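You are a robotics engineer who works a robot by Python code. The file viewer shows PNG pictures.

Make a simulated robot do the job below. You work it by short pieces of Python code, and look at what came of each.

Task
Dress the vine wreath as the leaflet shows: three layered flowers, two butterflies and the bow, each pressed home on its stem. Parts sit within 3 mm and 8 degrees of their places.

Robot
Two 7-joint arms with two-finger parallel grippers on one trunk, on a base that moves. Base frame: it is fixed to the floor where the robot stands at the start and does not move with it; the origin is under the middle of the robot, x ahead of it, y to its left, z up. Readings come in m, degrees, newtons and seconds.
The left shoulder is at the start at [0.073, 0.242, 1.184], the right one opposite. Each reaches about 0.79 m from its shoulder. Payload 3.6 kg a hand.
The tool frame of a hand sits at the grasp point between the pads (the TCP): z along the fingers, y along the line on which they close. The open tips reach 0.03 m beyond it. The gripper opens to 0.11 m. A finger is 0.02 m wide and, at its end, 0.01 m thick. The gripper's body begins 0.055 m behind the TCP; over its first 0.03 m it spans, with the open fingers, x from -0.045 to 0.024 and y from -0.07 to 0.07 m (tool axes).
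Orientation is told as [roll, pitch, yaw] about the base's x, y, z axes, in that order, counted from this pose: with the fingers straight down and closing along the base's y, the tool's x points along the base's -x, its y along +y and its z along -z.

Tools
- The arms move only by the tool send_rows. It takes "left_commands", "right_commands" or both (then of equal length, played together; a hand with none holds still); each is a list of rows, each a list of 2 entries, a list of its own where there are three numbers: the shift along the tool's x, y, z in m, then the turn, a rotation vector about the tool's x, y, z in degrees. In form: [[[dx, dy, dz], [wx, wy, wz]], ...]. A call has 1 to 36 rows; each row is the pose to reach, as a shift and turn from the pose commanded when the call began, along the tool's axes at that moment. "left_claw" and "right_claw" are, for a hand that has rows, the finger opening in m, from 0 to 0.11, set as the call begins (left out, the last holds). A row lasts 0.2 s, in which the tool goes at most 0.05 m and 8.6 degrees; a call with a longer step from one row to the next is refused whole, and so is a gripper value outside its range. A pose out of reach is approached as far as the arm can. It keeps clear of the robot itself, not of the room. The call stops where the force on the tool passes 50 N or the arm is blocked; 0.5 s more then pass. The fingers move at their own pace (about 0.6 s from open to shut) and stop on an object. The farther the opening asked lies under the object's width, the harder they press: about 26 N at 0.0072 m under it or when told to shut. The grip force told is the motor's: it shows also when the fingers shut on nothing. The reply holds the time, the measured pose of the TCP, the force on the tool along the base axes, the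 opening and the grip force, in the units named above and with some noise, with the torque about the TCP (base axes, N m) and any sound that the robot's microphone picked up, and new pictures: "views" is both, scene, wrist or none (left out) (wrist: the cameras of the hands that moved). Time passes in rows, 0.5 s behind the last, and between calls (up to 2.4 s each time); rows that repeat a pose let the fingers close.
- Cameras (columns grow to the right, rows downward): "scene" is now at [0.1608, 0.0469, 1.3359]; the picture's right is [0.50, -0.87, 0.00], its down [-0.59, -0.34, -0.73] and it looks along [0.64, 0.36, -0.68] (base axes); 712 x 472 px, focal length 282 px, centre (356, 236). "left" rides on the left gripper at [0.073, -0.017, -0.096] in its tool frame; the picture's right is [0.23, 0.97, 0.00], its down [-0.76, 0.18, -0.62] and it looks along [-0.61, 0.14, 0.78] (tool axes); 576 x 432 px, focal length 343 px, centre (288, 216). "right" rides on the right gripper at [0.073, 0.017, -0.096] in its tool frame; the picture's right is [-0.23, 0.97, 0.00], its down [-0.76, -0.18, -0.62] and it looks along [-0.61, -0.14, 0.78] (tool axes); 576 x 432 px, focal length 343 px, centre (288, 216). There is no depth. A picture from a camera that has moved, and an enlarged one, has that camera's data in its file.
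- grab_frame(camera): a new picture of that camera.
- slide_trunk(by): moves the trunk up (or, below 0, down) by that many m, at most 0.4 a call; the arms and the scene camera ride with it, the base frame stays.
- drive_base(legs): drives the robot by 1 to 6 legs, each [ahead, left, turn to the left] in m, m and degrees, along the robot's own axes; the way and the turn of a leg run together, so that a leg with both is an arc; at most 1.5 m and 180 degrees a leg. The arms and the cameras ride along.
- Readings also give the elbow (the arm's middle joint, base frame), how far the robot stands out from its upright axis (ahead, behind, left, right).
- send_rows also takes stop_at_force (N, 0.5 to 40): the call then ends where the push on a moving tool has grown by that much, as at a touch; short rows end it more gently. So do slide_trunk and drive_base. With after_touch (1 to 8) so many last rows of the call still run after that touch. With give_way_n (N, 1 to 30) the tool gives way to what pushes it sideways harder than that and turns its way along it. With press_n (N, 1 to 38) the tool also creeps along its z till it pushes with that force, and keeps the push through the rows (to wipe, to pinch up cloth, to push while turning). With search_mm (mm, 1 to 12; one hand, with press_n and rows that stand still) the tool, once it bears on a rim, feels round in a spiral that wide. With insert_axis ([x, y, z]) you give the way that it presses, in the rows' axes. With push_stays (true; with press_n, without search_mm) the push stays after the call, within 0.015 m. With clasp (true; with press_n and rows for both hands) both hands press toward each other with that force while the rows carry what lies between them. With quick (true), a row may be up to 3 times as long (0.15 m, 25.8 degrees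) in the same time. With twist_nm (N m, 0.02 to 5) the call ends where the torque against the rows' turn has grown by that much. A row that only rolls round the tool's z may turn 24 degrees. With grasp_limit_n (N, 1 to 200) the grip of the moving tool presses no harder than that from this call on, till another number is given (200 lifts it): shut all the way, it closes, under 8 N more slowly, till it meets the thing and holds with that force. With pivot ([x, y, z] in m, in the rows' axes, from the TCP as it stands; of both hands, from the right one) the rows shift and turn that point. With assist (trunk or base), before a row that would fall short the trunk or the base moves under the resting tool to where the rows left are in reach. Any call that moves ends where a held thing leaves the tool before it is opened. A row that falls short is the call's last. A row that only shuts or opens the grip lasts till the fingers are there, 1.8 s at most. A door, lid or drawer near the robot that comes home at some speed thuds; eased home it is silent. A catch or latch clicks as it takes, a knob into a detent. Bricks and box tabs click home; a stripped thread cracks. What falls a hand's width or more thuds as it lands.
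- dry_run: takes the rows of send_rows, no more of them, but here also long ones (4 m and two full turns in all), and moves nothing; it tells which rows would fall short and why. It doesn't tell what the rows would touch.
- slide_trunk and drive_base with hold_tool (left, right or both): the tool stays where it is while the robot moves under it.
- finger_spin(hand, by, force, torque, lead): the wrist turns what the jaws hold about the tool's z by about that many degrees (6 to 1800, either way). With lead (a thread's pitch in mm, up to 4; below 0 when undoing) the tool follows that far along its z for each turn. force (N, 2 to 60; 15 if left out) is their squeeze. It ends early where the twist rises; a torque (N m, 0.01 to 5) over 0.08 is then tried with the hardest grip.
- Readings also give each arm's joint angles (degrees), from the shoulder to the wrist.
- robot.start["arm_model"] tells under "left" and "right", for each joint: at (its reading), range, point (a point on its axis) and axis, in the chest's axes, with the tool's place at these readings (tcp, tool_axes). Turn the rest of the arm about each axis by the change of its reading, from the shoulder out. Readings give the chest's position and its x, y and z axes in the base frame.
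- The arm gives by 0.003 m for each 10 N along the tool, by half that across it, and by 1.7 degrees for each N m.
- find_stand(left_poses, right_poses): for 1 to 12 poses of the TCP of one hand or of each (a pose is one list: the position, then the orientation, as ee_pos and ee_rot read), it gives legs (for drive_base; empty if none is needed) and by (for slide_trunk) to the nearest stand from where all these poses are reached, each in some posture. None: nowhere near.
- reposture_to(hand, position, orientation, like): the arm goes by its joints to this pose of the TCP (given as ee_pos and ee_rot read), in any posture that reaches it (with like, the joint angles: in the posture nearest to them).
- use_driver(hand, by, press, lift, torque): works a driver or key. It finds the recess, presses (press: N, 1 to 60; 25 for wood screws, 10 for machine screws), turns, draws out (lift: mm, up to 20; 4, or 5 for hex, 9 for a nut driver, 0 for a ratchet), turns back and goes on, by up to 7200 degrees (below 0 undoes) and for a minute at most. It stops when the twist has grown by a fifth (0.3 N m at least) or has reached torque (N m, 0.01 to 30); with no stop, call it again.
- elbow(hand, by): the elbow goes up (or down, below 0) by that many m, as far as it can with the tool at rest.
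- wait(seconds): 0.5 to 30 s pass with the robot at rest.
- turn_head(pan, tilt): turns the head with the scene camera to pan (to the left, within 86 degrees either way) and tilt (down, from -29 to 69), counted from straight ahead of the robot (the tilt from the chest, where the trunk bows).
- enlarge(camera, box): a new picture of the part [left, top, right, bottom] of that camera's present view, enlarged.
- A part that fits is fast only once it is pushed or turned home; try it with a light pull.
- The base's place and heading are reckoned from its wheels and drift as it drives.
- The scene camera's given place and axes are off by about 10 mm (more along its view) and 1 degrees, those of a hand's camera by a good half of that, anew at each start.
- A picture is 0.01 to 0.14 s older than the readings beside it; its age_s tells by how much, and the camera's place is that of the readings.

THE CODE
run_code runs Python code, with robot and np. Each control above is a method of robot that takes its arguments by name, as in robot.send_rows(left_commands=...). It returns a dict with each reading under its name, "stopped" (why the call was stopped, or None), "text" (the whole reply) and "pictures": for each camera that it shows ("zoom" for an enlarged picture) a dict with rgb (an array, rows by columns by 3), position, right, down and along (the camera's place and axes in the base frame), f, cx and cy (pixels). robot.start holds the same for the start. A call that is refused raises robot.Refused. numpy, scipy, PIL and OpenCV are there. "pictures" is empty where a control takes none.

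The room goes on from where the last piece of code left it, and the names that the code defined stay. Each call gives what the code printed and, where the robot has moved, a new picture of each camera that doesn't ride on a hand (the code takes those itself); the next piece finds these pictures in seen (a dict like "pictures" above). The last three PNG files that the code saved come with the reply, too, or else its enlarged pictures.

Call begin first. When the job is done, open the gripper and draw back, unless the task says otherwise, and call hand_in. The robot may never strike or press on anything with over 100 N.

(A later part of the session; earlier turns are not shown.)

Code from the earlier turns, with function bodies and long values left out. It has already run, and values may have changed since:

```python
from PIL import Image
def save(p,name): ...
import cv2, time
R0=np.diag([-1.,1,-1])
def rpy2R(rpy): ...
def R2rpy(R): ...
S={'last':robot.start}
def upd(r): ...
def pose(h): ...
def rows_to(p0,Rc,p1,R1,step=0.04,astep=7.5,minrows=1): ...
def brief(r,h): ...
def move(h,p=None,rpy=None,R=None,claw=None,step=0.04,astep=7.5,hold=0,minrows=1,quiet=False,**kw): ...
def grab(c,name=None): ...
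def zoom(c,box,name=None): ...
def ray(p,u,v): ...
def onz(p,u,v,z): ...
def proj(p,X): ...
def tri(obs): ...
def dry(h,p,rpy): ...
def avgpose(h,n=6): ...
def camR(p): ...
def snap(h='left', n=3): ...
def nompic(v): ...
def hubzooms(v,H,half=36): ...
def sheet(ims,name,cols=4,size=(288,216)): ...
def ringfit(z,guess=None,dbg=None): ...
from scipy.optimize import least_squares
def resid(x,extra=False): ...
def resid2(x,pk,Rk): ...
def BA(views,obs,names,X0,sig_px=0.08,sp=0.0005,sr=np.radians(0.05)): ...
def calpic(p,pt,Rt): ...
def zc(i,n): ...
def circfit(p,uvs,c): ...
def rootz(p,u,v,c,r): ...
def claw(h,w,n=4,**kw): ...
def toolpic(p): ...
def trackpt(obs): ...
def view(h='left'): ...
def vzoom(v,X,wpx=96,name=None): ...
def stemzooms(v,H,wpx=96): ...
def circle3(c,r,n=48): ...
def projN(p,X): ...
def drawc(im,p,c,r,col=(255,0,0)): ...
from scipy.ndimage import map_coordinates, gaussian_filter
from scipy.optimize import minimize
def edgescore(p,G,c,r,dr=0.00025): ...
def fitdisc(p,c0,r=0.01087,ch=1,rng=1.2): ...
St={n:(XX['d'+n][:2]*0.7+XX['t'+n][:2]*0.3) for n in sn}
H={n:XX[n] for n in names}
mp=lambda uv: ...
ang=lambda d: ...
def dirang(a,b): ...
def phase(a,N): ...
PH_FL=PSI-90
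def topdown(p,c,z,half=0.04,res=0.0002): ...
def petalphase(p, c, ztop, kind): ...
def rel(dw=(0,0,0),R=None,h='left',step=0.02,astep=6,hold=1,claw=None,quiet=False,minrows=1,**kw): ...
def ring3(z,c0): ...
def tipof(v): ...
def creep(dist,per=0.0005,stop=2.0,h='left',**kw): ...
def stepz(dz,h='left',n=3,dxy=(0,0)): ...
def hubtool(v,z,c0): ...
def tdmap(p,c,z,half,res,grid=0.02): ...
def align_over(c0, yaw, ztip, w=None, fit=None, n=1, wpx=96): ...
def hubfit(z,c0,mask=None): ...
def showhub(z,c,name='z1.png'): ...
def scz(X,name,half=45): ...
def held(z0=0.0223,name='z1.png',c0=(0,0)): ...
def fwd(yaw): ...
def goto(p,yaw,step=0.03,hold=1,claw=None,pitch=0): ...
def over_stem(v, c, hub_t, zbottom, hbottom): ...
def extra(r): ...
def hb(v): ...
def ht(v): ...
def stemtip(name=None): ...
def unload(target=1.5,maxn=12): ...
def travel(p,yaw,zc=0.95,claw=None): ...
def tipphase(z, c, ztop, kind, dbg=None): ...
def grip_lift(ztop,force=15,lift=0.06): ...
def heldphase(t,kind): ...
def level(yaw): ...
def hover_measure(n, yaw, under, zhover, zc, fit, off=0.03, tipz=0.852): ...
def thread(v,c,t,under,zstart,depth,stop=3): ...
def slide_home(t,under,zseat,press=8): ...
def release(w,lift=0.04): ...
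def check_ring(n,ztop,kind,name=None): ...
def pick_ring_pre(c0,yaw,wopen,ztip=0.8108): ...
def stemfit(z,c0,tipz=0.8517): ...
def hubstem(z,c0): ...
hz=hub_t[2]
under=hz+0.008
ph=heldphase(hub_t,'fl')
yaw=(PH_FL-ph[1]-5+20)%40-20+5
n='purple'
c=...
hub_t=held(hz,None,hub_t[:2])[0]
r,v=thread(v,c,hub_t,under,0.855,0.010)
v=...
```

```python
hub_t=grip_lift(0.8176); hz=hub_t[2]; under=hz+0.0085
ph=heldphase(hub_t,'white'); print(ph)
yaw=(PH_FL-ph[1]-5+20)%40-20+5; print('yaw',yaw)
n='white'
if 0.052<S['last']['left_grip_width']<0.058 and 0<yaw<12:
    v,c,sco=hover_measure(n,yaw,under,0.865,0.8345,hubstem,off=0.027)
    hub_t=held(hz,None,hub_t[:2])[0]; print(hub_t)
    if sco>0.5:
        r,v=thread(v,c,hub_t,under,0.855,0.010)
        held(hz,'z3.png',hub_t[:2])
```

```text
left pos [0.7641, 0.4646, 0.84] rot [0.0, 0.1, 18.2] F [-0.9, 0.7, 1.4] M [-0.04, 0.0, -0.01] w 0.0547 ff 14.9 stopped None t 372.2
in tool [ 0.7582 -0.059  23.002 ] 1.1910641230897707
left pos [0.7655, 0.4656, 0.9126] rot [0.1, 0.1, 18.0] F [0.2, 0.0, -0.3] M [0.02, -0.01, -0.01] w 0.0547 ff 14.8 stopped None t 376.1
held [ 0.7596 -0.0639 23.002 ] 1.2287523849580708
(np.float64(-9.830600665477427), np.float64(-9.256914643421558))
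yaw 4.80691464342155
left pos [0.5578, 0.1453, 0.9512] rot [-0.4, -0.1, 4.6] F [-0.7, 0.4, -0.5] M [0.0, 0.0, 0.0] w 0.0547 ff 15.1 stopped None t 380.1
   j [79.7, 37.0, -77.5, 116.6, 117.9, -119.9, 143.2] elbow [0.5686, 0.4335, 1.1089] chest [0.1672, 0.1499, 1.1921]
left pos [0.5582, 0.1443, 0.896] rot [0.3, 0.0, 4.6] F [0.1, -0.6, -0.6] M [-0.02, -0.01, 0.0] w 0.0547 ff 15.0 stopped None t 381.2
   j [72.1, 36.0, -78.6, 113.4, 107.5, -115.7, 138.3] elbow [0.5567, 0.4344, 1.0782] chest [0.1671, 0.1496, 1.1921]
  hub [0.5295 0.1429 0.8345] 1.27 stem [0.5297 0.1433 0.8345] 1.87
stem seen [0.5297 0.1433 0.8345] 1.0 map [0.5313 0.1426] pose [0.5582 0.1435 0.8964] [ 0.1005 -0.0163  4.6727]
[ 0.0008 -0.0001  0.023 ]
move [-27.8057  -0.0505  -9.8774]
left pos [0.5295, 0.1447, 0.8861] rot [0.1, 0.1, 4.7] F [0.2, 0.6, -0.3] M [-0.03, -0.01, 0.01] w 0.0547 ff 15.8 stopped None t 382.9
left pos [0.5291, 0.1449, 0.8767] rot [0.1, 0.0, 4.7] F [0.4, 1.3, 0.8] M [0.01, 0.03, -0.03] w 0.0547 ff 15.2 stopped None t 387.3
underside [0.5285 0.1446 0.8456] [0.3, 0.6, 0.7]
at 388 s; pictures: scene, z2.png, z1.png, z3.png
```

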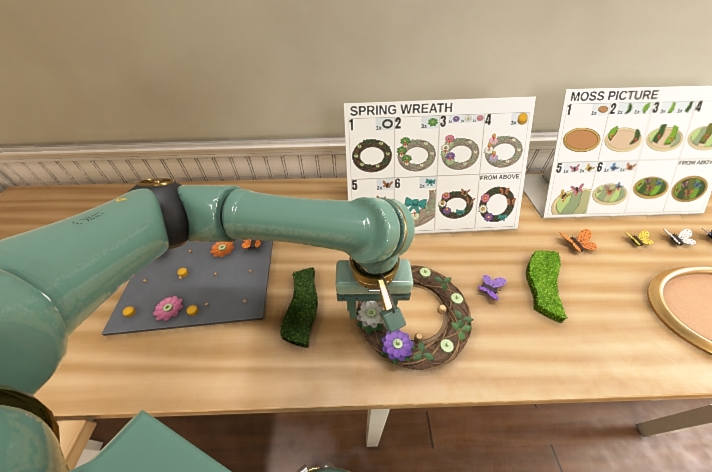

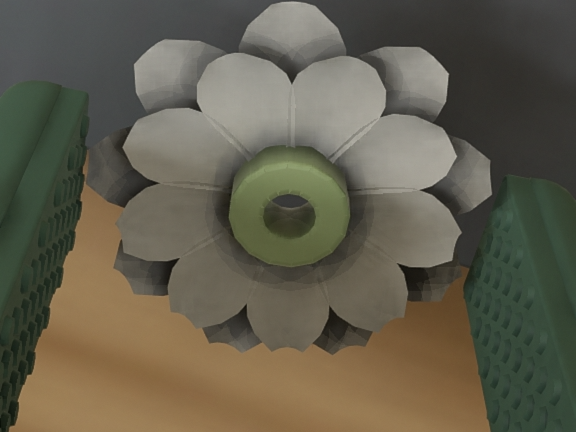

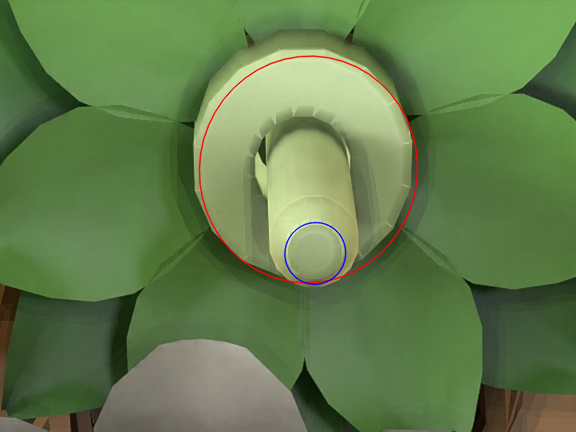

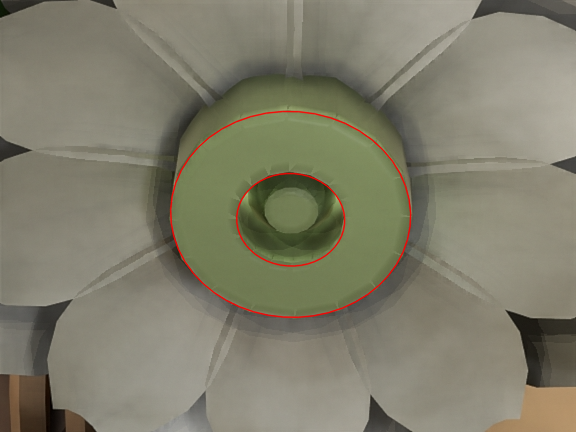

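```python
St[n]=c[:2].copy()
v=slide_home(hub_t,under,0.8345,press=12); z1=stemtip()
release(0.066); z2=check_ring(n,0.843,'white')
pick_ring_pre(H['pink'],-45,0.067)
sheet([z1['rgb'],z2['rgb']],'z1.png',cols=2,size=(576,432))
```

```text
left pos [0.5306, 0.1456, 0.8669] rot [0.2, 0.0, 4.7] F [0.0, -0.3, 1.8] M [0.01, 0.0, 0.02] w 0.0547 ff 15.5 stopped stopped in row 19 (left hand): the force on the tool changed by as much as was asked; the commanded pose now lies on the row's line, as far along as the tool got t 392.6
   >> ["stopped in row 19 (left hand): the force on the tool changed by as much as was asked; the commanded pose now lies on the row's line, as far along as the tool got"]
underside [0.5297 0.145  0.8351] [0.6, -0.2, 1.9]
underside [0.5295 0.1449 0.8351] [0.4, 0.5, 3.6]
underside [0.5295 0.1447 0.8356] [1.3, 0.0, 6.5]
underside [0.5296 0.1445 0.8356] [-1.2, 1.6, 11.1]
unloaded 0.8 [0.5301, 0.1439, 0.868]
left pos [0.5297, 0.1451, 0.9064] rot [0.2, 0.0, 4.6] F [-0.4, -0.9, -0.8] M [0.04, -0.01, -0.01] w 0.0667 ff 0.0 stopped None t 404.1
placed [0.53   0.1446 0.843 ] 1.0051722031328878 phase -4.864117123951289 want -4.450000000000003
left pos [0.5324, 0.5468, 0.951] rot [0.3, 0.0, -44.8] F [1.0, -0.5, 0.0] M [0.01, 0.02, -0.01] w 0.0667 ff 0.1 stopped None t 409.0
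   j [62.5, 114.9, -76.1, 127.6, 111.9, -78.2, 12.6] elbow [0.2975, 0.6769, 1.2594] chest [0.1679, 0.1495, 1.1916]
left pos [0.5305, 0.5436, 0.883] rot [0.0, 0.0, -45.0] F [-0.7, 0.1, 0.6] M [0.02, -0.01, 0.0] w 0.0667 ff 0.1 stopped None t 410.5
   j [61.8, 108.1, -87.2, 123.8, 99.0, -67.4, 12.8] elbow [0.3287, 0.6735, 1.2324] chest [0.1671, 0.1499, 1.1927]
seen [0.5323 0.5455 0.8177] 1.3602170283372357 [ -0.0175  -0.0295 -45.0042]
left pos [0.5321, 0.5457, 0.8606] rot [-0.1, 0.0, -45.0] F [0.0, 0.0, 0.4] M [0.02, 0.0, 0.01] w 0.0667 ff 0.1 stopped None t 411.8
seen [0.5327 0.5457 0.8177] 1.3520590565082586 [ -0.0201  -0.048  -45.0376]
corr [0.7857 0.0337 0.    ]
left pos [0.5341, 0.547, 0.8596] rot [0.0, 0.0, -45.0] F [0.1, 0.3, 0.1] M [0.0, -0.01, 0.01] w 0.0667 ff 0.0 stopped None t 412.8
left pos [0.5318, 0.5462, 0.8409] rot [0.0, 0.0, -45.0] F [0.3, -0.4, -0.1] M [-0.01, -0.02, 0.02] w 0.0667 ff 0.0 stopped None t 416.0
tip [0.532  0.5455 0.8109] [0.6, 0.6, -0.7]
at 417 s; pictures: scene, z2.png, z3.png, z1.png
```

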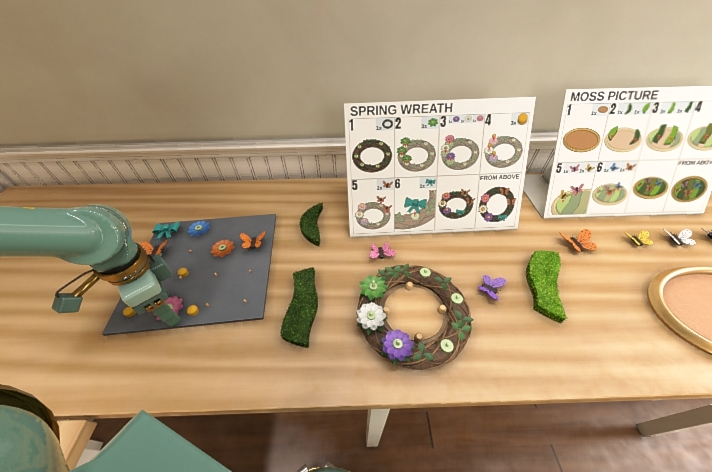

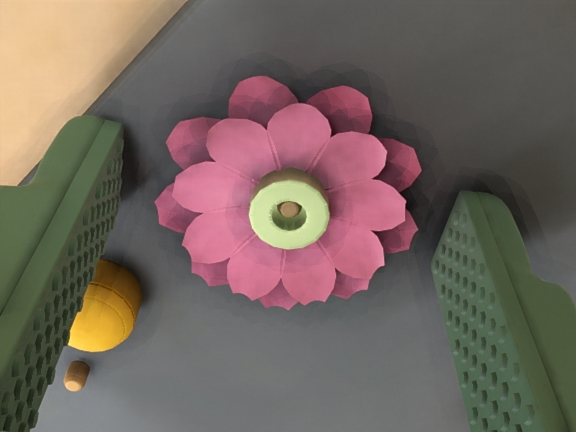

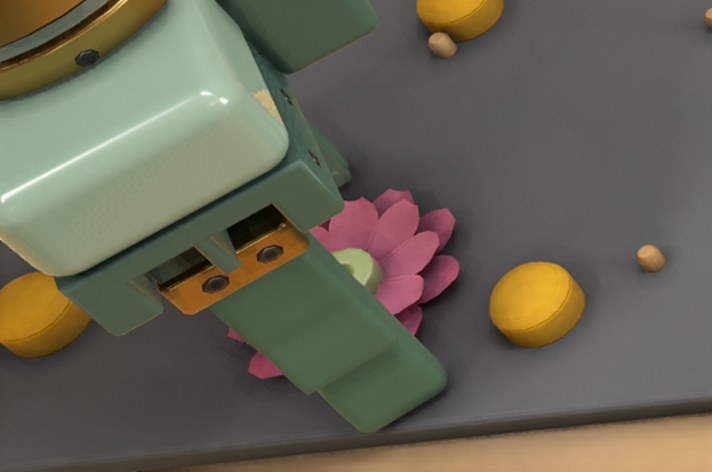

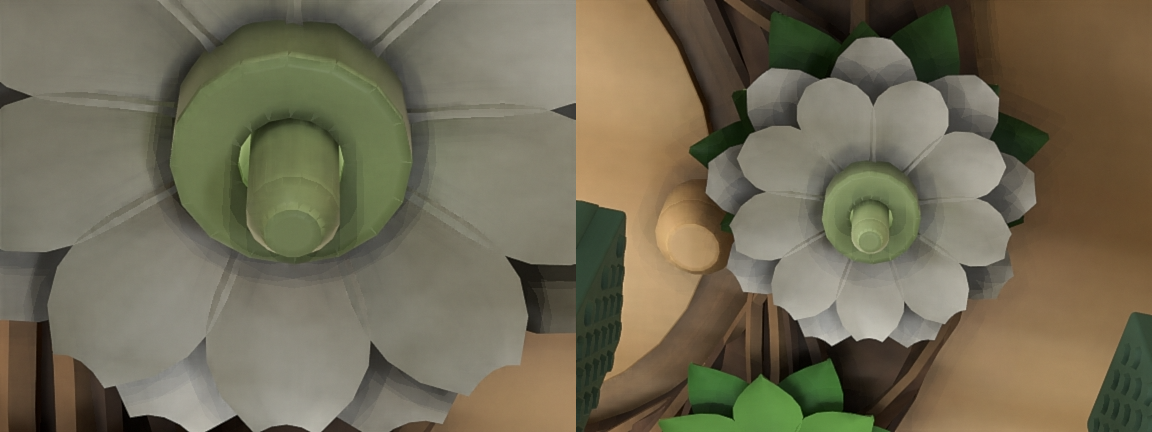

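```python
hub_t=grip_lift(0.8176); hz=hub_t[2]; under=hz+0.0085
ph=heldphase(hub_t,'fl'); print(ph)
yaw=(PH_FL-ph[0]+10+20)%40-20-10; print('yaw',yaw)
n='pink'
if 0.052<S['last']['left_grip_width']<0.058 and -25<yaw<5:
    v,c,sco=hover_measure(n,yaw,under,0.865,0.8345,hubstem,off=0.027)
    hub_t=held(hz,None,hub_t[:2])[0]; print(hub_t)
    if sco>0.5:
        r,v=thread(v,c,hub_t,under,0.855,0.010)
        held(hz,'z3.png',hub_t[:2])
```

```text
left pos [0.5323, 0.5461, 0.841] rot [-0.1, 0.0, -45.0] F [-0.7, -1.3, -0.7] M [-0.03, 0.01, 0.01] w 0.0542 ff 15.0 stopped None t 419.6
in tool [-0.6002  0.0346 23.5358] 1.28434116366982
left pos [0.5347, 0.5454, 0.9119] rot [-0.1, 0.0, -45.0] F [-0.7, 0.1, -0.3] M [0.0, 0.0, 0.02] w 0.0542 ff 14.5 stopped None t 423.5
held [-0.5995  0.0456 23.5358] 1.3842677681461149
(np.float64(5.978992732023961), np.float64(6.137233257473763))
yaw -10.428992732023971
left pos [0.6216, 0.1354, 0.9499] rot [-0.1, 0.2, -10.5] F [0.8, 0.2, 0.4] M [-0.01, 0.01, -0.01] w 0.0542 ff 14.8 stopped None t 427.7
   j [79.5, 34.3, -74.7, 101.6, 116.7, -119.9, 115.1] elbow [0.5697, 0.4193, 1.1104] chest [0.1675, 0.1503, 1.1934]
left pos [0.6256, 0.1387, 0.8965] rot [-0.1, 0.2, -10.6] F [0.5, -0.6, -0.9] M [0.01, 0.02, -0.01] w 0.0542 ff 15.9 stopped None t 428.9
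   j [72.6, 33.9, -74.4, 98.9, 107.3, -114.6, 109.3] elbow [0.5605, 0.4204, 1.0779] chest [0.1676, 0.1498, 1.1934]
  hub [0.5973 0.1419 0.8345] 1.19 stem [0.5971 0.1423 0.8345] 1.85
stem seen [0.5971 0.1423 0.8345] 1.0 map [0.5972 0.1418] pose [0.6256 0.138  0.8984] [ -0.0965  -0.491  -10.2211]
[-0.0006  0.0001  0.0235]
move [-29.2695   4.422  -11.3439]
left pos [0.5943, 0.1427, 0.8862] rot [-0.1, -0.4, -10.2] F [1.0, -0.1, 0.2] M [-0.01, -0.01, 0.02] w 0.0542 ff 15.1 stopped None t 432.0
left pos [0.5971, 0.1428, 0.8762] rot [-0.1, -0.5, -10.2] F [0.1, 0.1, -0.3] M [0.01, -0.03, -0.01] w 0.0542 ff 15.6 stopped None t 436.3
underside [0.5974 0.1427 0.8443] [1.0, -0.1, 0.9]
at 437 s; pictures: scene, z2.png, z1.png, z3.png
```

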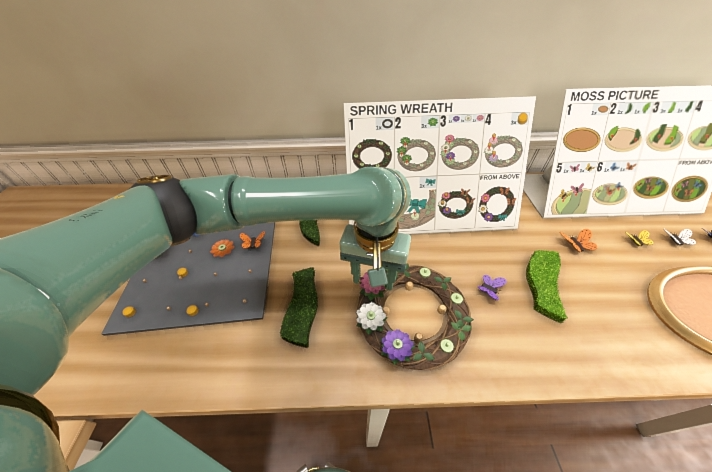

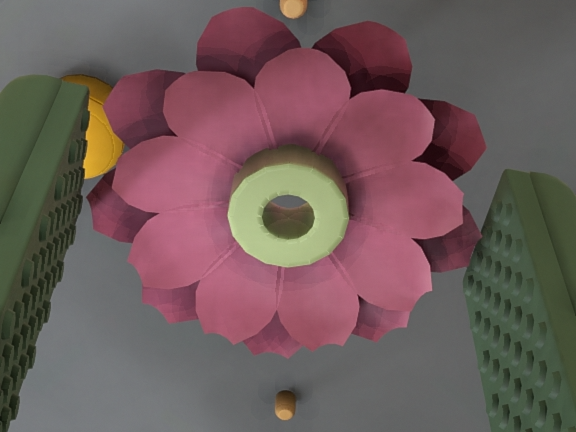

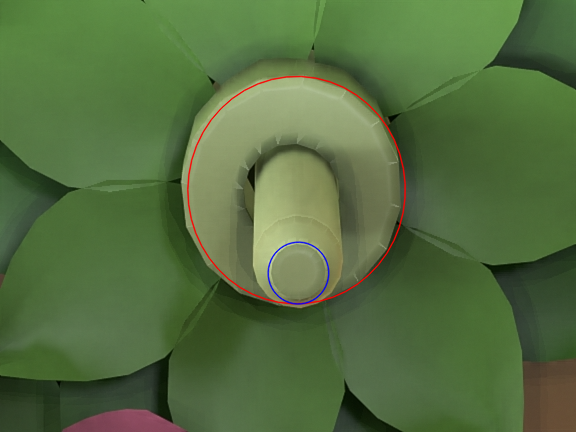

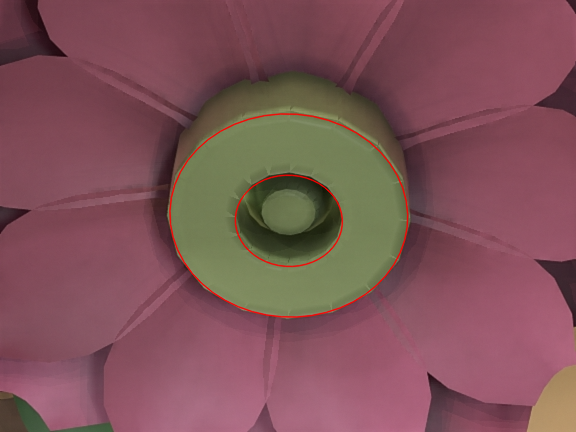

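```python
St[n]=c[:2].copy()
v=slide_home(hub_t,under,0.8345,press=12); z1=stemtip()
release(0.066); z2=check_ring(n,0.843,'fl')
sheet([z1['rgb'],z2['rgb']],'z1.png',cols=2,size=(576,432))
C0=dict(c1=np.array([0.518,0.617,0.817]),c2=np.array([0.529,0.495,0.817]),c3=np.array([0.615,0.557,0.817]))
cv_=[]
for pp,yw in [([0.53,0.545,0.92],0),([0.56,0.66,0.90],-90),([0.47,0.54,0.885],0)]:
    t=dry('left',pp,[0,0,yw]); print(t)
    if 'every row' not in t: continue
    travel(np.array(pp),yw,claw=0.11); v=view(); v['z']={}
    for k,X in C0.items():
        u,w=proj(v['cal'],X)
        if 25<u<551 and 20<w<300: v['z'][k]=vzoom(v,X,96)
    cv_.append(v)
sheet([v['z'][k]['rgb'] if k in v['z'] else np.zeros((432,576,3),np.uint8) for v in cv_ for k in C0],'z2.png',cols=3,size=(576,432))
```

```text
left pos [0.5962, 0.143, 0.8666] rot [-0.1, -0.5, -10.2] F [0.5, 0.2, 1.2] M [0.01, 0.03, -0.01] w 0.0542 ff 15.1 stopped stopped in row 18 (left hand): the force on the tool changed by as much as was asked; the commanded pose now lies on the row's line, as far along as the tool got t 441.4
   >> ["stopped in row 18 (left hand): the force on the tool changed by as much as was asked; the commanded pose now lies on the row's line, as far along as the tool got"]
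underside [0.5968 0.1423 0.8341] [-0.5, -1.2, 1.7]
underside [0.5964 0.1425 0.8341] [-0.4, 0.2, 2.9]
underside [0.5964 0.1429 0.8347] [-1.3, 0.1, 7.7]
underside [0.597  0.1424 0.8343] [-0.5, 1.7, 11.0]
unloaded 1.7 [0.5961, 0.143, 0.8665]
left pos [0.5958, 0.1429, 0.9058] rot [0.0, -0.4, -10.2] F [-0.4, 0.4, -0.6] M [0.02, -0.03, 0.0] w 0.0662 ff 0.1 stopped None t 453.4
placed [0.5961 0.1424 0.843 ] 1.3064261351491542 phase -4.989040752468149 want -4.450000000000003
every row is in reach
left pos [0.5305, 0.5459, 0.9483] rot [0.2, 0.1, -0.4] F [0.6, -0.5, 0.5] M [-0.01, 0.01, 0.01] w 0.1098 ff 0.1 stopped None t 458.4
   j [64.5, 114.5, -77.6, 127.8, 111.8, -79.4, 57.9] elbow [0.2991, 0.6712, 1.2509] chest [0.1679, 0.1491, 1.1921]
left pos [0.5306, 0.5428, 0.9213] rot [0.2, 0.1, 0.2] F [-0.3, 0.3, -0.5] M [-0.01, -0.02, -0.01] w 0.1098 ff 0.1 stopped None t 459.4
   j [65.3, 111.9, -83.2, 126.7, 106.0, -75.3, 58.7] elbow [0.3094, 0.6765, 1.2411] chest [0.1677, 0.1491, 1.1923]
every row is in reach
left pos [0.5583, 0.6602, 0.9488] rot [-0.1, -0.3, -89.8] F [-0.2, -0.3, 0.3] M [0.02, 0.04, 0.0] w 0.1098 ff 0.1 stopped None t 464.6
   j [79.9, 114.8, -88.9, 104.6, 119.1, -86.8, -54.7] elbow [0.2848, 0.6766, 1.2216] chest [0.1667, 0.1495, 1.1904]
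left pos [0.5617, 0.6607, 0.9011] rot [-0.1, -0.3, -89.8] F [0.0, 0.0, 0.2] M [-0.02, -0.02, -0.01] w 0.1098 ff 0.1 stopped None t 465.7
   j [81.5, 111.4, -98.2, 101.8, 113.3, -77.4, -57.8] elbow [0.2985, 0.6807, 1.212] chest [0.1665, 0.1494, 1.1908]
every row is in reach
left pos [0.4703, 0.5389, 0.9488] rot [0.3, -0.2, -0.2] F [0.9, -0.1, 0.9] M [0.01, 0.02, -0.01] w 0.1098 ff 0.1 stopped None t 470.9
   j [65.2, 124.3, -84.0, 139.0, 105.5, -73.2, 57.8] elbow [0.2482, 0.6713, 1.2752] chest [0.1672, 0.1501, 1.1948]
left pos [0.4682, 0.541, 0.8844] rot [0.0, -0.2, 0.0] F [0.5, 1.4, -0.2] M [-0.03, -0.02, 0.0] w 0.1098 ff 0.1 stopped None t 472.3
   j [66.7, 116.8, -97.7, 134.6, 90.4, -64.2, 60.3] elbow [0.2821, 0.678, 1.2469] chest [0.1668, 0.1501, 1.1937]
at 473 s; pictures: scene, z1.png, z2.png
```

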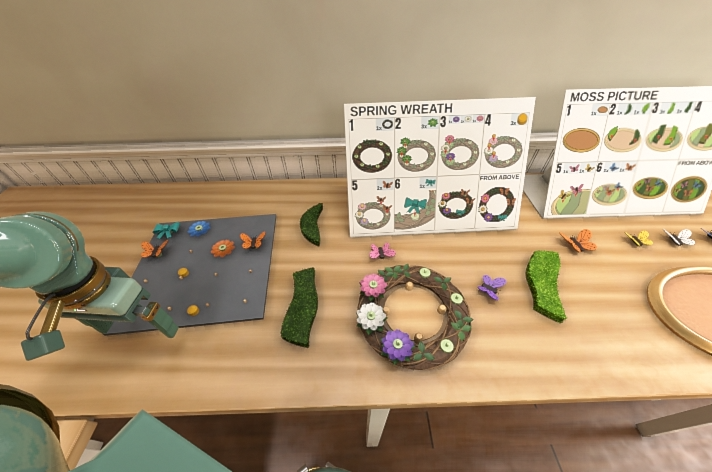

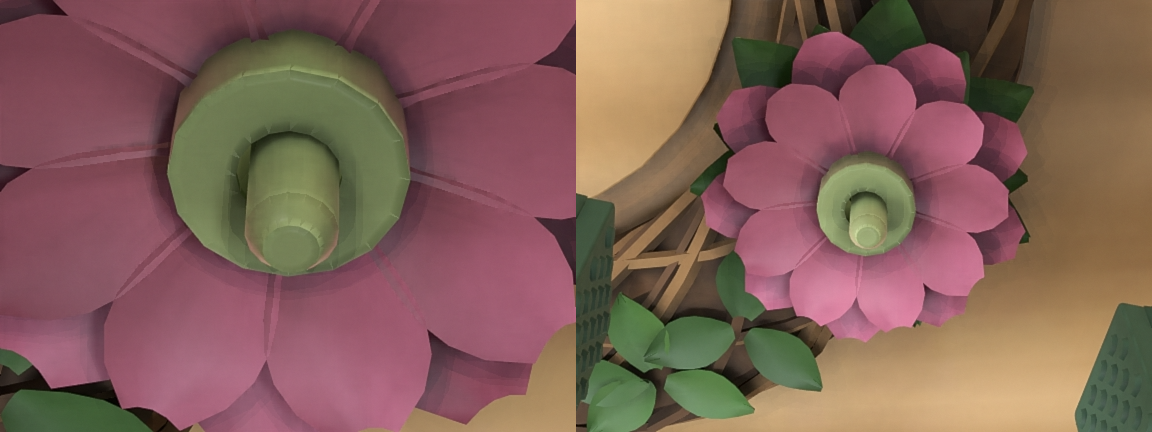

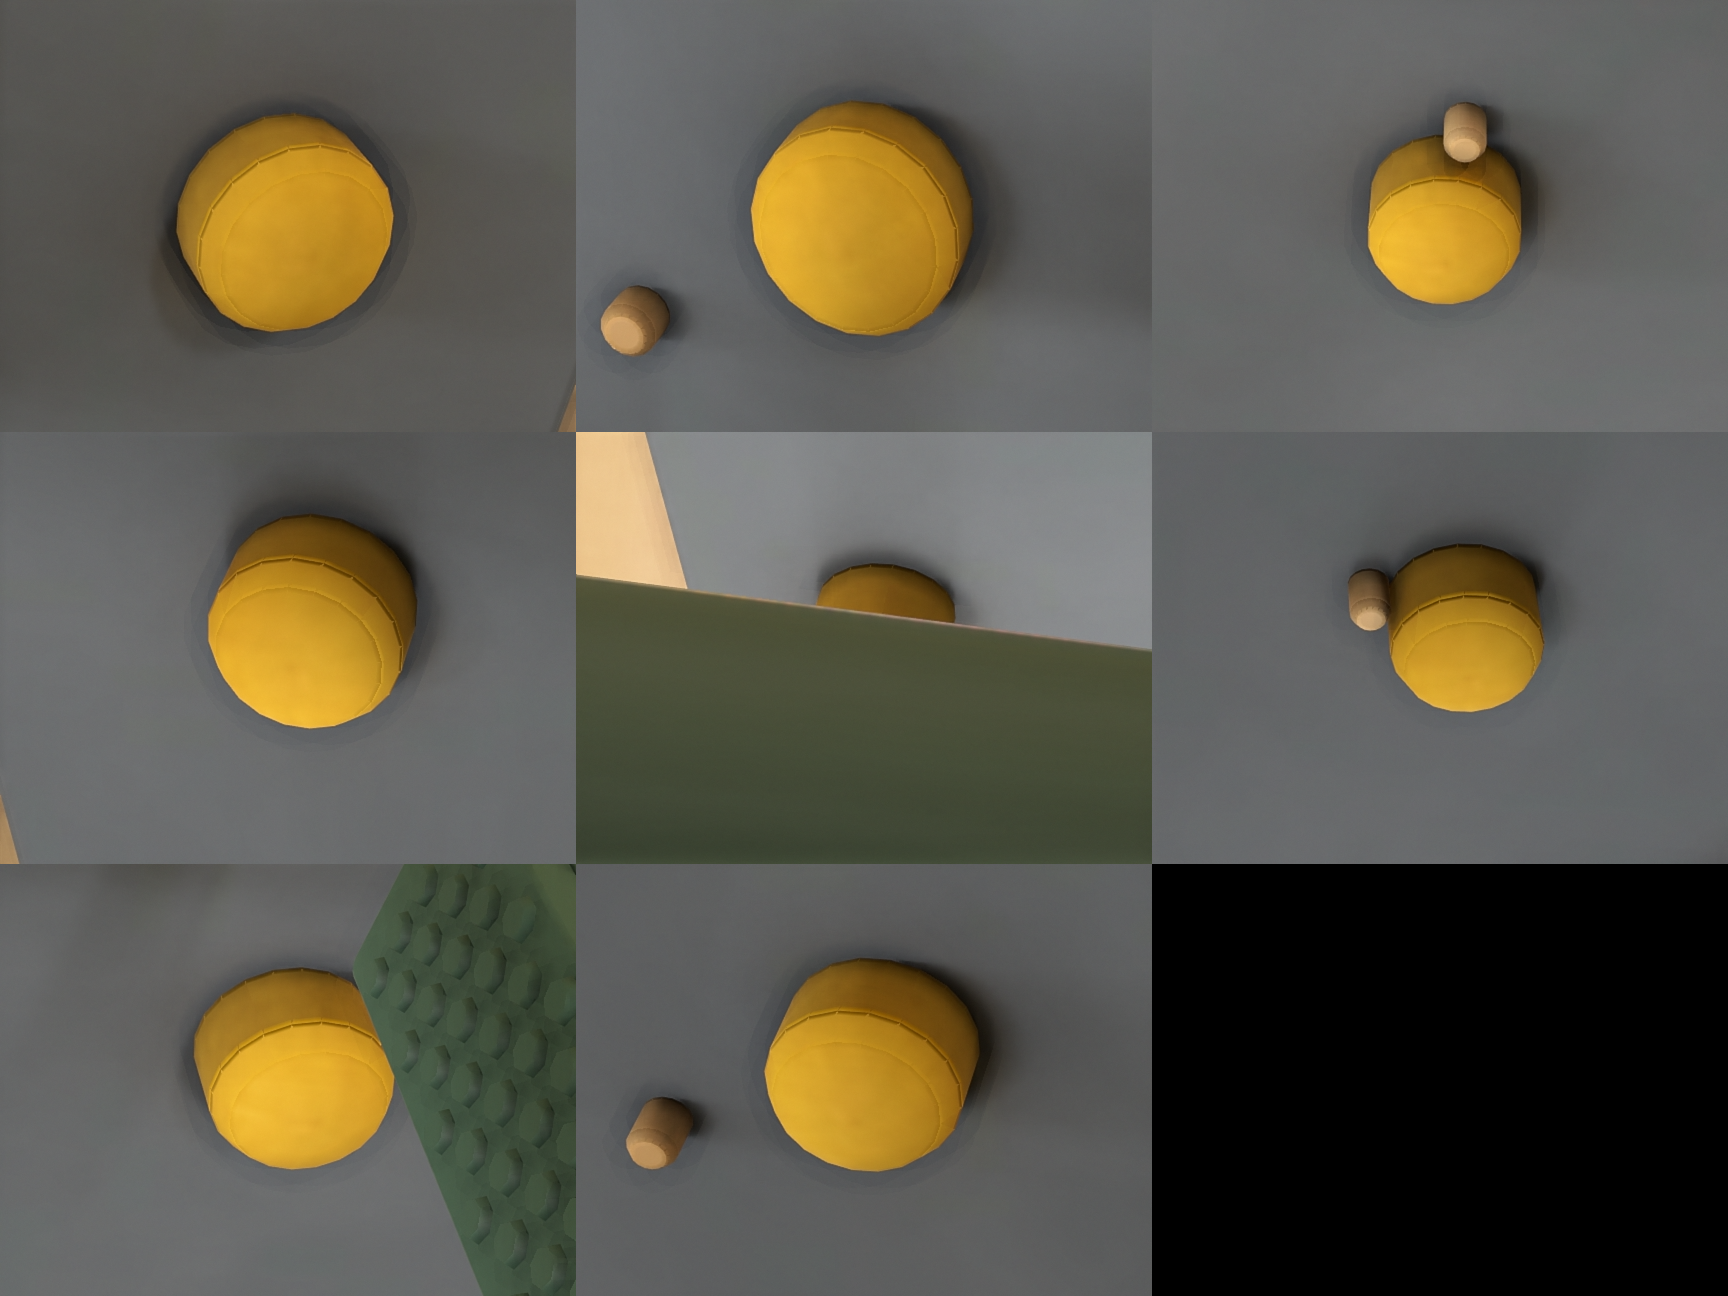

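```python
def ymask(z):
    im=cv2.GaussianBlur(z['rgb'],(0,0),0.8).astype(float); R_,G_,B_=im[...,0],im[...,1],im[...,2]
    m=(((R_-B_)/(R_+B_+8)>0.42)&(R_>G_*1.08)&(G_>R_*0.58)&(R_>35)).astype(np.uint8)
    m=cv2.morphologyEx(m,cv2.MORPH_OPEN,np.ones((5,5),np.uint8))
    n,lab,st,cen=cv2.connectedComponentsWithStats(m)
    if n<2: return None
    i=1+np.argmax(st[1:,4]); 
    return (lab==i).astype(np.uint8)
AD=np.c_[np.cos(np.radians(np.arange(0,360,10))),np.sin(np.radians(np.arange(0,360,10)))]
def support(m):
    ys,xs=np.nonzero(m); return (np.c_[xs+0.5,ys+0.5]@AD.T).max(0)+0.5
def capmodel(c,P):
    r,h,r2,h2=P
    return np.r_[circle3(c,r*0.99),circle3(c+[0,0,h],r*0.99),circle3(c+[0,0,h+h2],r2)]
cobs=[(cv_[0],'c1'),(cv_[0],'c2'),(cv_[0],'c3'),(cv_[1],'c1'),(cv_[1],'c3'),(cv_[2],'c2'),(cv_[2],'c1')]
sup=[support(ymask(v['z'][k])) for v,k in cobs]
ks=['c1','c2','c3']
def f(x):
    out=[]
    for (v,k),s in zip(cobs,sup):
        i=ks.index(k); j=[id(a) for a in cv_].index(id(v))
        c=np.r_[x[2*i:2*i+2],x[6]]+x[11+3*j:14+3*j]
        out+=list((projN(v['z'][k],capmodel(c,x[7:11]))@AD.T).max(0)-s)
    return np.r_[out,x[11:]/0.0005*3]
s=least_squares(f,np.r_[np.array([C0[k][:2] for k in ks]).ravel(),0.809,0.009,0.009,0.0075,0.002,np.zeros(9)],x_scale=1e-3,loss='soft_l1',f_scale=1.0)
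print(s.x*1e3,np.median(np.abs(s.fun)))
CP=s.x[7:11]; ZT=s.x[6]
C={k:np.r_[s.x[2*i:2*i+2],ZT] for i,k in enumerate(ks)}
print('peg by c3',tri([(cv_[0]['z']['c3'],1464-1152,150),(cv_[1]['z']['c3'],1371-1152,620-432)]))
print('peg by c2',tri([(cv_[0]['z']['c2'],623-576,332),(cv_[2]['z']['c2'],652-576,1153-864)]))
```

```text
[519.4243 618.1596 530.1881 494.22   617.4341 558.3436 808.481    9.539
   8.8558   8.177    2.67     0.3671  -0.2124   0.4456  -0.0726  -0.0233
   0.0063  -0.0991   0.4058  -0.722 ] 0.363823200996535
peg by c3 (array([0.6056, 0.5581, 0.8148]), [array([ 1.2, -2.2]), array([1.8, 1.8])])
peg by c2 (array([0.5471, 0.4717, 0.812 ]), [array([6.8, 1.4]), array([-6.6, -0.5])])
at 473 s; pictures: none, as the robot has not moved
```

```python
def capfit(z,c0,dirs=None):
    m=ymask(z)
    if m is None or m.sum()<3000: return c0,0.0
    s=support(m); sel=np.ones(36,bool) if dirs is None else dirs
    f=lambda x:((projN(z,capmodel(np.r_[x,c0[2]],CP))@AD.T).max(0)-s)[sel]
    r=least_squares(f,c0[:2],x_scale=1e-3,loss='soft_l1',f_scale=1.0); e=np.median(np.abs(r.fun))
    return np.r_[r.x,c0[2]],(2.0 if e<3 else 0.5)-e/10
def showcap(z,c,name='z1.png'):
    im=z['rgb'].copy(); r,h,r2,h2=CP
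    drawc(im,z,c,r); drawc(im,z,c+[0,0,h],r); drawc(im,z,c+[0,0,h+h2],r2,(0,0,255)); Image.fromarray(im).save(name)
UD=np.abs(AD[:,1])>0.8
def pick_cap_pre(c0,yaw,wopen=0.04,dtip=0.0027):
    travel(np.r_[c0[:2],0.885],yaw,claw=wopen)
    for zt in (0.832,None):
        v=view(); z=vzoom(v,c0+[0,0,0.005],96); c,sco=capfit(z,c0); showcap(z,c); print('seen',c,sco,R2rpy(v['Rm']))
        if sco<1.1 or np.linalg.norm(c-c0)>0.006: save(v['pic'],'z2.png'); print('NOT SEEN - stop'); return None
        if zt is not None: rel(np.r_[c[:2],zt+0.03]-v['pm'],R=rpy2R([0,0,yaw]),hold=2)
    d=c-tipof(v); d[2]=0; print('corr',d*1e3)
    rel(d,hold=1)
    v2=view(); dz=(tipof(v)[2]+tipof(v2)[2])/2-(c0[2]+dtip)
    r=creep(dz,per=dz/12,stop=3); extra(r)
    v=view(); print('tip',tipof(v),S['last']['left_contact_force']); z=vzoom(v,c0+[0,0,0.005],96); c,sco=capfit(z,c0); showcap(z,c)
    t=v['Rm'].T@(c-v['pm']); print('cap in tool',t*1e3,sco); scz(c0,'z3.png',30)
    return (t[2]+0.03+dtip*2+0.03)/3*1.0 if False else (t[2]+2*(0.03+dtip))/3
ZT=0.8087
for k in C: C[k][2]=ZT
under=pick_cap_pre(C['c2'],0); print(under)
```

```text
left pos [0.5312, 0.4951, 0.949] rot [-0.1, 0.4, 0.0] F [-0.3, 0.0, -0.3] M [0.04, 0.01, 0.0] w 0.0796 ff 0.0 stopped None t 475.3
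   j [62.1, 108.8, -72.7, 132.9, 110.6, -83.0, 70.8] elbow [0.3268, 0.6747, 1.2389] chest [0.1682, 0.1482, 1.1915]
left pos [0.5309, 0.4938, 0.885] rot [-0.1, -0.1, 0.1] F [0.0, -0.2, -0.5] M [0.03, -0.06, -0.01] w 0.0405 ff 0.1 stopped None t 476.8
   j [57.6, 103.4, -80.8, 129.7, 96.3, -71.6, 71.1] elbow [0.3522, 0.6692, 1.2174] chest [0.1683, 0.1482, 1.1915]
seen [0.5309 0.4952 0.8087] 1.9569049174308417 [-0.0824 -0.1611  0.0283]
left pos [0.5309, 0.4947, 0.8614] rot [-0.1, -0.2, 0.1] F [-0.1, -0.1, -0.2] M [0.01, 0.02, 0.02] w 0.0405 ff 0.1 stopped None t 478.4
seen [0.53   0.4946 0.8087] 1.953574405321632 [-0.1172 -0.1921  0.082 ]
corr [-0.1204 -0.3425  0.    ]
left pos [0.5309, 0.4947, 0.8615] rot [-0.1, -0.2, 0.1] F [0.3, 0.8, 0.6] M [0.0, 0.05, 0.03] w 0.0405 ff 0.1 stopped None t 479.4
left pos [0.5304, 0.4945, 0.8408] rot [-0.1, -0.2, 0.0] F [0.2, 0.7, 0.1] M [0.04, -0.01, -0.01] w 0.0405 ff 0.0 stopped None t 482.7
tip [0.5297 0.4951 0.8108] [0.4, 0.1, 0.2]
cap in tool [ 0.0495 -0.1359 32.0707] 1.9461488801015456
0.032490232210011814
at 483 s; pictures: scene, z1.png, z3.png
```

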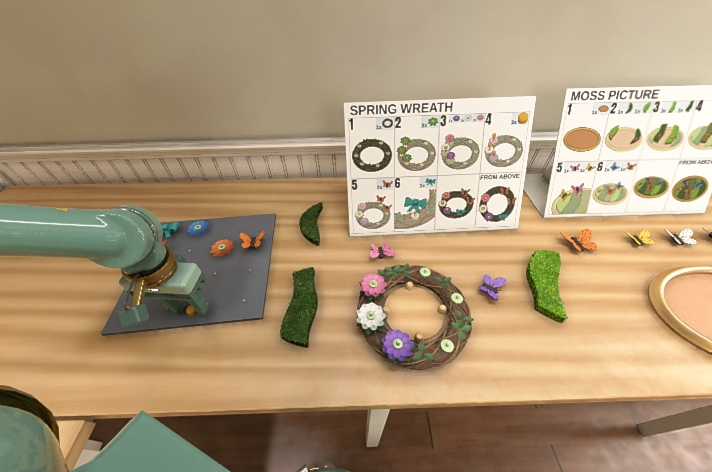

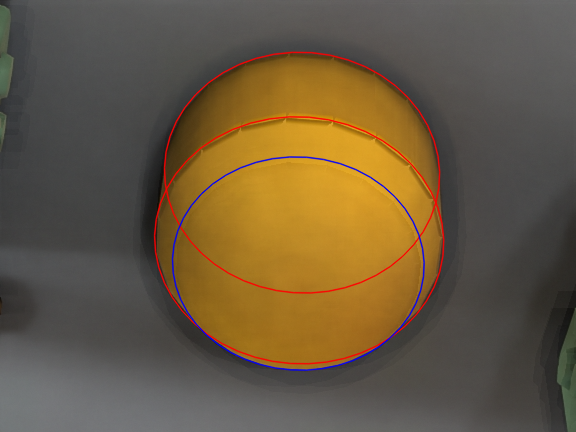

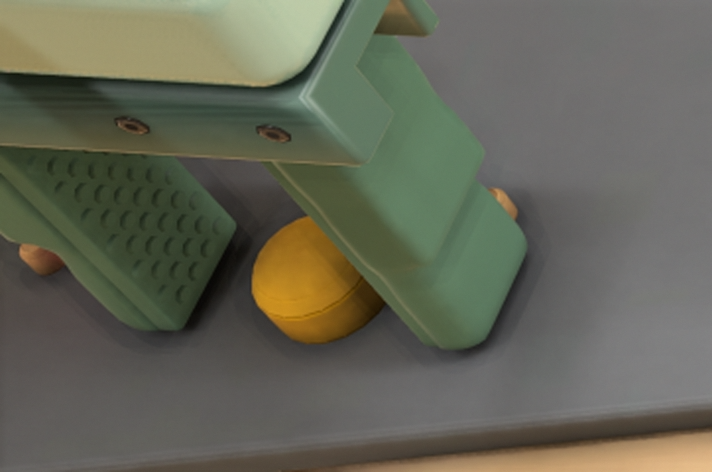

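```python
def heldcap(under,name=None):
    p=toolpic(grab('left')); u,w=proj(p,[0,0,under-0.005]); z=zoom('left',[int(u-48),int(w-36),int(u-48)+96,int(w-36)+72])
    zz=calpic(z,np.zeros(3),R0); sel=(np.abs(AD[:,1])>0.7)|(AD[:,0]>0)
    c,sco=capfit(zz,R0@np.array([0,0,under]),sel)
    if name: showcap(zz,c,name)
    return R0@c,sco
def grip_cap(under):
    r=claw('left',0.0,n=7,grasp_limit_n=8); r=claw('left',0.0,n=3,grasp_limit_n=200); brief(r,'left')
    print('gripped',heldcap(under))
    r=rel([0,0,0.010],step=0.002,hold=0,quiet=True); extra(r)
    r=rel([0,0,0.06],step=0.015,hold=1); extra(r)
    t,sco=heldcap(under,'z2.png'); print('held',t*1e3,sco); return t
cap_t=grip_cap(under)
n='purple'; yaw=0
if 0.015<S['last']['left_grip_width']<0.021:
    v,c,sco=hover_measure(n,yaw,under,0.862,0.8435,hubstem,off=0.02)
    cap_t,s_=heldcap(under); print(cap_t,s_)
```

```text
left pos [0.5298, 0.4948, 0.8415] rot [0.1, 0.0, 0.1] F [-0.1, 0.1, 1.2] M [-0.01, 0.0, -0.02] w 0.0178 ff 23.9 stopped None t 487.1
gripped (array([ 0.0002, -0.0002,  0.0325]), np.float64(1.93089368805408))
left pos [0.5296, 0.4962, 0.912] rot [0.0, 0.0, 0.2] F [0.1, 0.0, 0.4] M [-0.02, 0.0, 0.01] w 0.0178 ff 23.8 stopped None t 489.9
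held [ 0.2976 -0.1231 32.4902] 1.8987156907365659
left pos [0.4988, 0.0962, 0.9492] rot [0.0, 0.1, 0.1] F [0.2, 0.0, -0.5] M [0.02, 0.01, -0.04] w 0.0178 ff 23.9 stopped None t 494.1
   j [80.0, 26.0, -80.6, 118.0, 118.3, -122.2, 152.5] elbow [0.574, 0.3703, 1.1051] chest [0.1678, 0.1497, 1.1931]
left pos [0.5015, 0.0965, 0.8942] rot [0.0, 0.0, 0.1] F [0.7, -1.3, 0.0] M [0.01, 0.03, -0.01] w 0.0178 ff 23.5 stopped None t 495.3
   j [70.9, 26.0, -80.5, 115.1, 107.7, -120.3, 147.2] elbow [0.5542, 0.3809, 1.06] chest [0.1675, 0.1493, 1.1915]
  hub [0.4793 0.0974 0.8435] 1.44 stem [0.4797 0.0977 0.8435] 1.86
stem seen [0.4797 0.0977 0.8435] 1.0 map [0.481 0.097] pose [0.5016 0.0966 0.8946] [0.0323 0.0142 0.0409]
[ 0.0003 -0.0002  0.0325] 1.9198482596529742
at 496 s; pictures: scene, z2.png, z1.png
```

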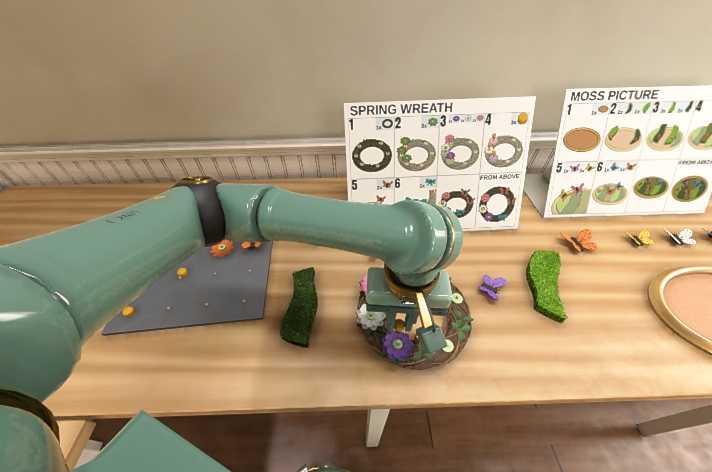

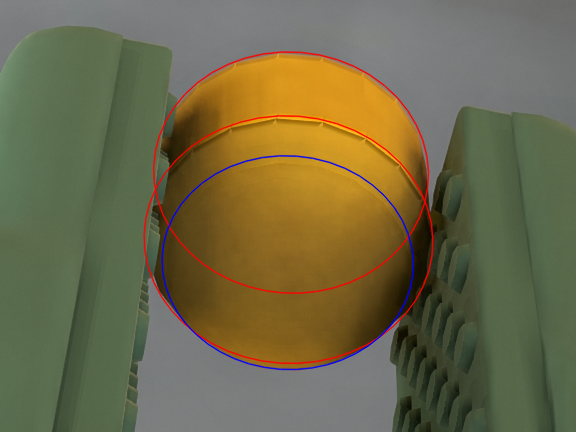

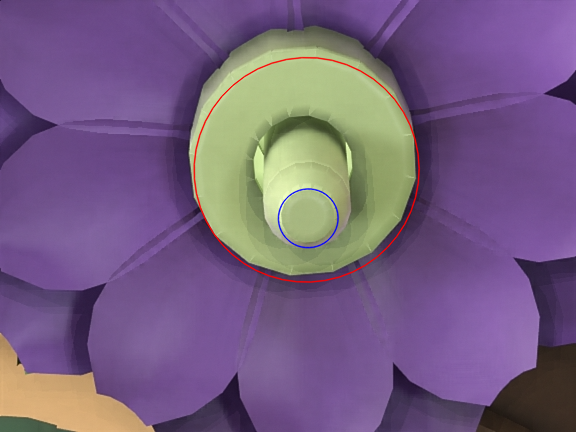

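```python
cap_t[1]=0.0
St[n]=c[:2].copy()
def un(v,t): return v['pm']+v['Rm']@t
r,v=thread(v,c,cap_t,under,0.8545,0.012)
print(heldcap(under,'z1.png')); vzoom(v,np.r_[c[:2],0.846],192,'z2.png'); scz(np.r_[c[:2],0.846],'z3.png',30)
```

```text
move [-21.5896   1.0719  -7.5805]
left pos [0.4807, 0.0974, 0.8875] rot [0.0, 0.1, 0.1] F [-0.6, 0.0, 0.1] M [0.02, -0.01, 0.04] w 0.0178 ff 24.2 stopped None t 496.9
left pos [0.4803, 0.0973, 0.8772] rot [0.1, 0.1, 0.1] F [-0.9, -1.1, 3.3] M [0.01, 0.05, -0.03] w 0.0178 ff 23.8 stopped stopped in row 24 (left hand): the force on the tool changed by as much as was asked; the commanded pose now lies on the row's line, as far along as the tool got t 502.3
   >> ['heard: snap', "stopped in row 24 (left hand): the force on the tool changed by as much as was asked; the commanded pose now lies on the row's line, as far along as the tool got"]
underside [0.4796 0.0982 0.8448] [-1.2, 0.4, 2.0]
(array([ 0.0003, -0.0001,  0.0325]), np.float64(1.9039324829820146))
at 503 s; pictures: scene, z1.png, z2.png, z3.png
```

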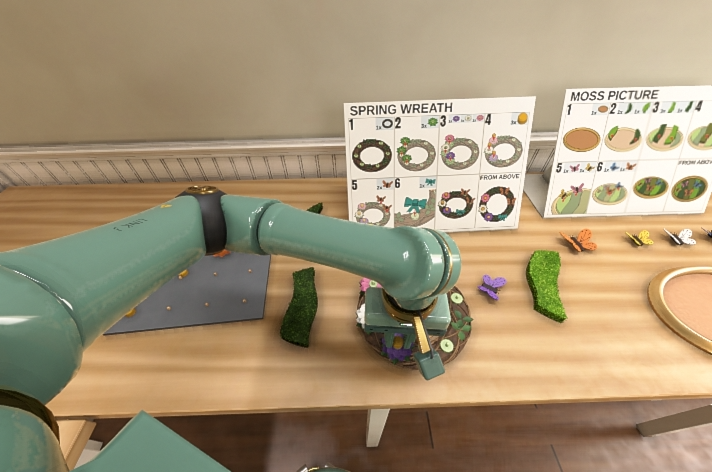

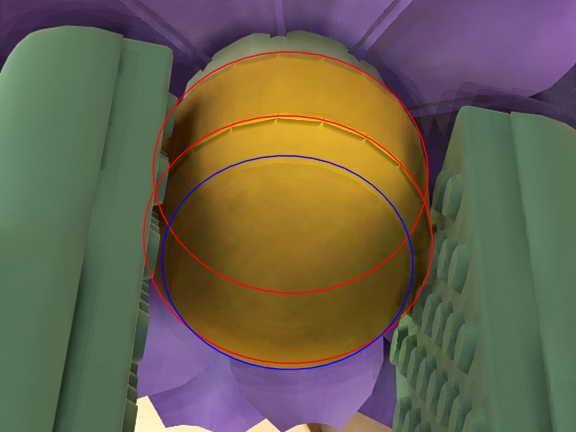

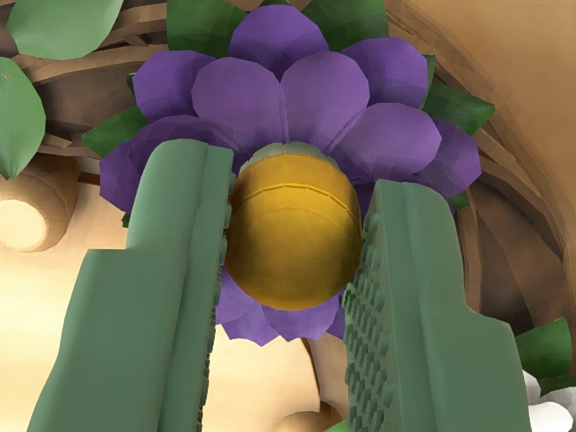

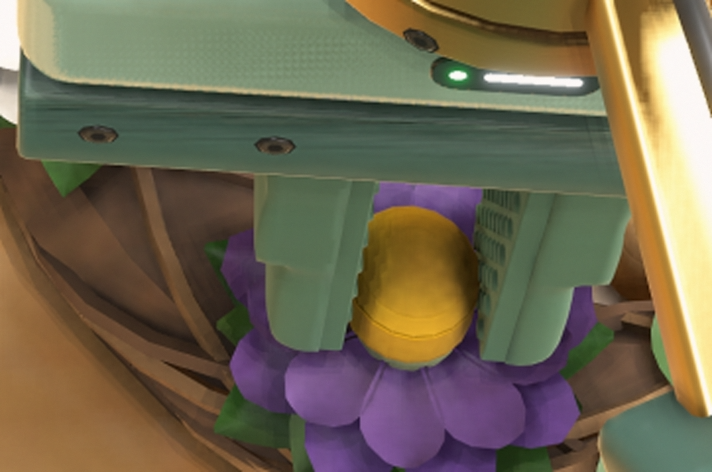

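```python
def press_to(t,F0=10,maxn=6):
    for i in range(maxn):
        v=view(); F=S['last']['left_contact_force']; print('  under',un(v,t),F); extra(S['last'])
        if F[2]>F0-1.5: break
        r=stepz(min(0.0015,max(0.0005,(F0-F[2])*0.00035))); extra(r)
def pulltest(t,X,d=0.002):
    unload(0.5)
    v=view(); a=vzoom(v,X,192); p0=un(v,t)
    r=stepz(-d*0.5); extra(r); r=stepz(-d*0.5); extra(r)
    r=upd(robot.wait(seconds=1.5)); extra(r); F=r['left_contact_force']
    v2=view(); u0=int(round(288-a['cx']/3)); w0=int(round(216-a['cy']/3)); b=zoom('left',[u0,w0,u0+192,w0+144]); print('  pulled',(un(v2,t)-p0)*1e3,F)
    r=stepz(d*0.5); extra(r); r=stepz(d*0.5); extra(r)
    df=np.clip(np.abs(a['rgb'].astype(int)-b['rgb'])*4,0,255).astype(np.uint8)
    sheet([a['rgb'],b['rgb'],df],'z1.png',cols=3,size=(576,432))
press_to(cap_t,10)
pulltest(cap_t,np.r_[c[:2],0.846],0.002)
```

```text
under [0.4796 0.0982 0.8448] [-1.3, -0.3, 1.2]
  under [0.4797 0.0982 0.8448] [-1.9, 1.2, 4.8]
  under [0.4796 0.0982 0.8447] [-2.2, 2.1, 9.2]
unloaded -1.7 [0.4804, 0.0971, 0.8775]
  pulled [-0.2107  1.0573  1.128 ] [2.0, -0.5, -1.1]
at 515 s; pictures: scene, z1.png
```

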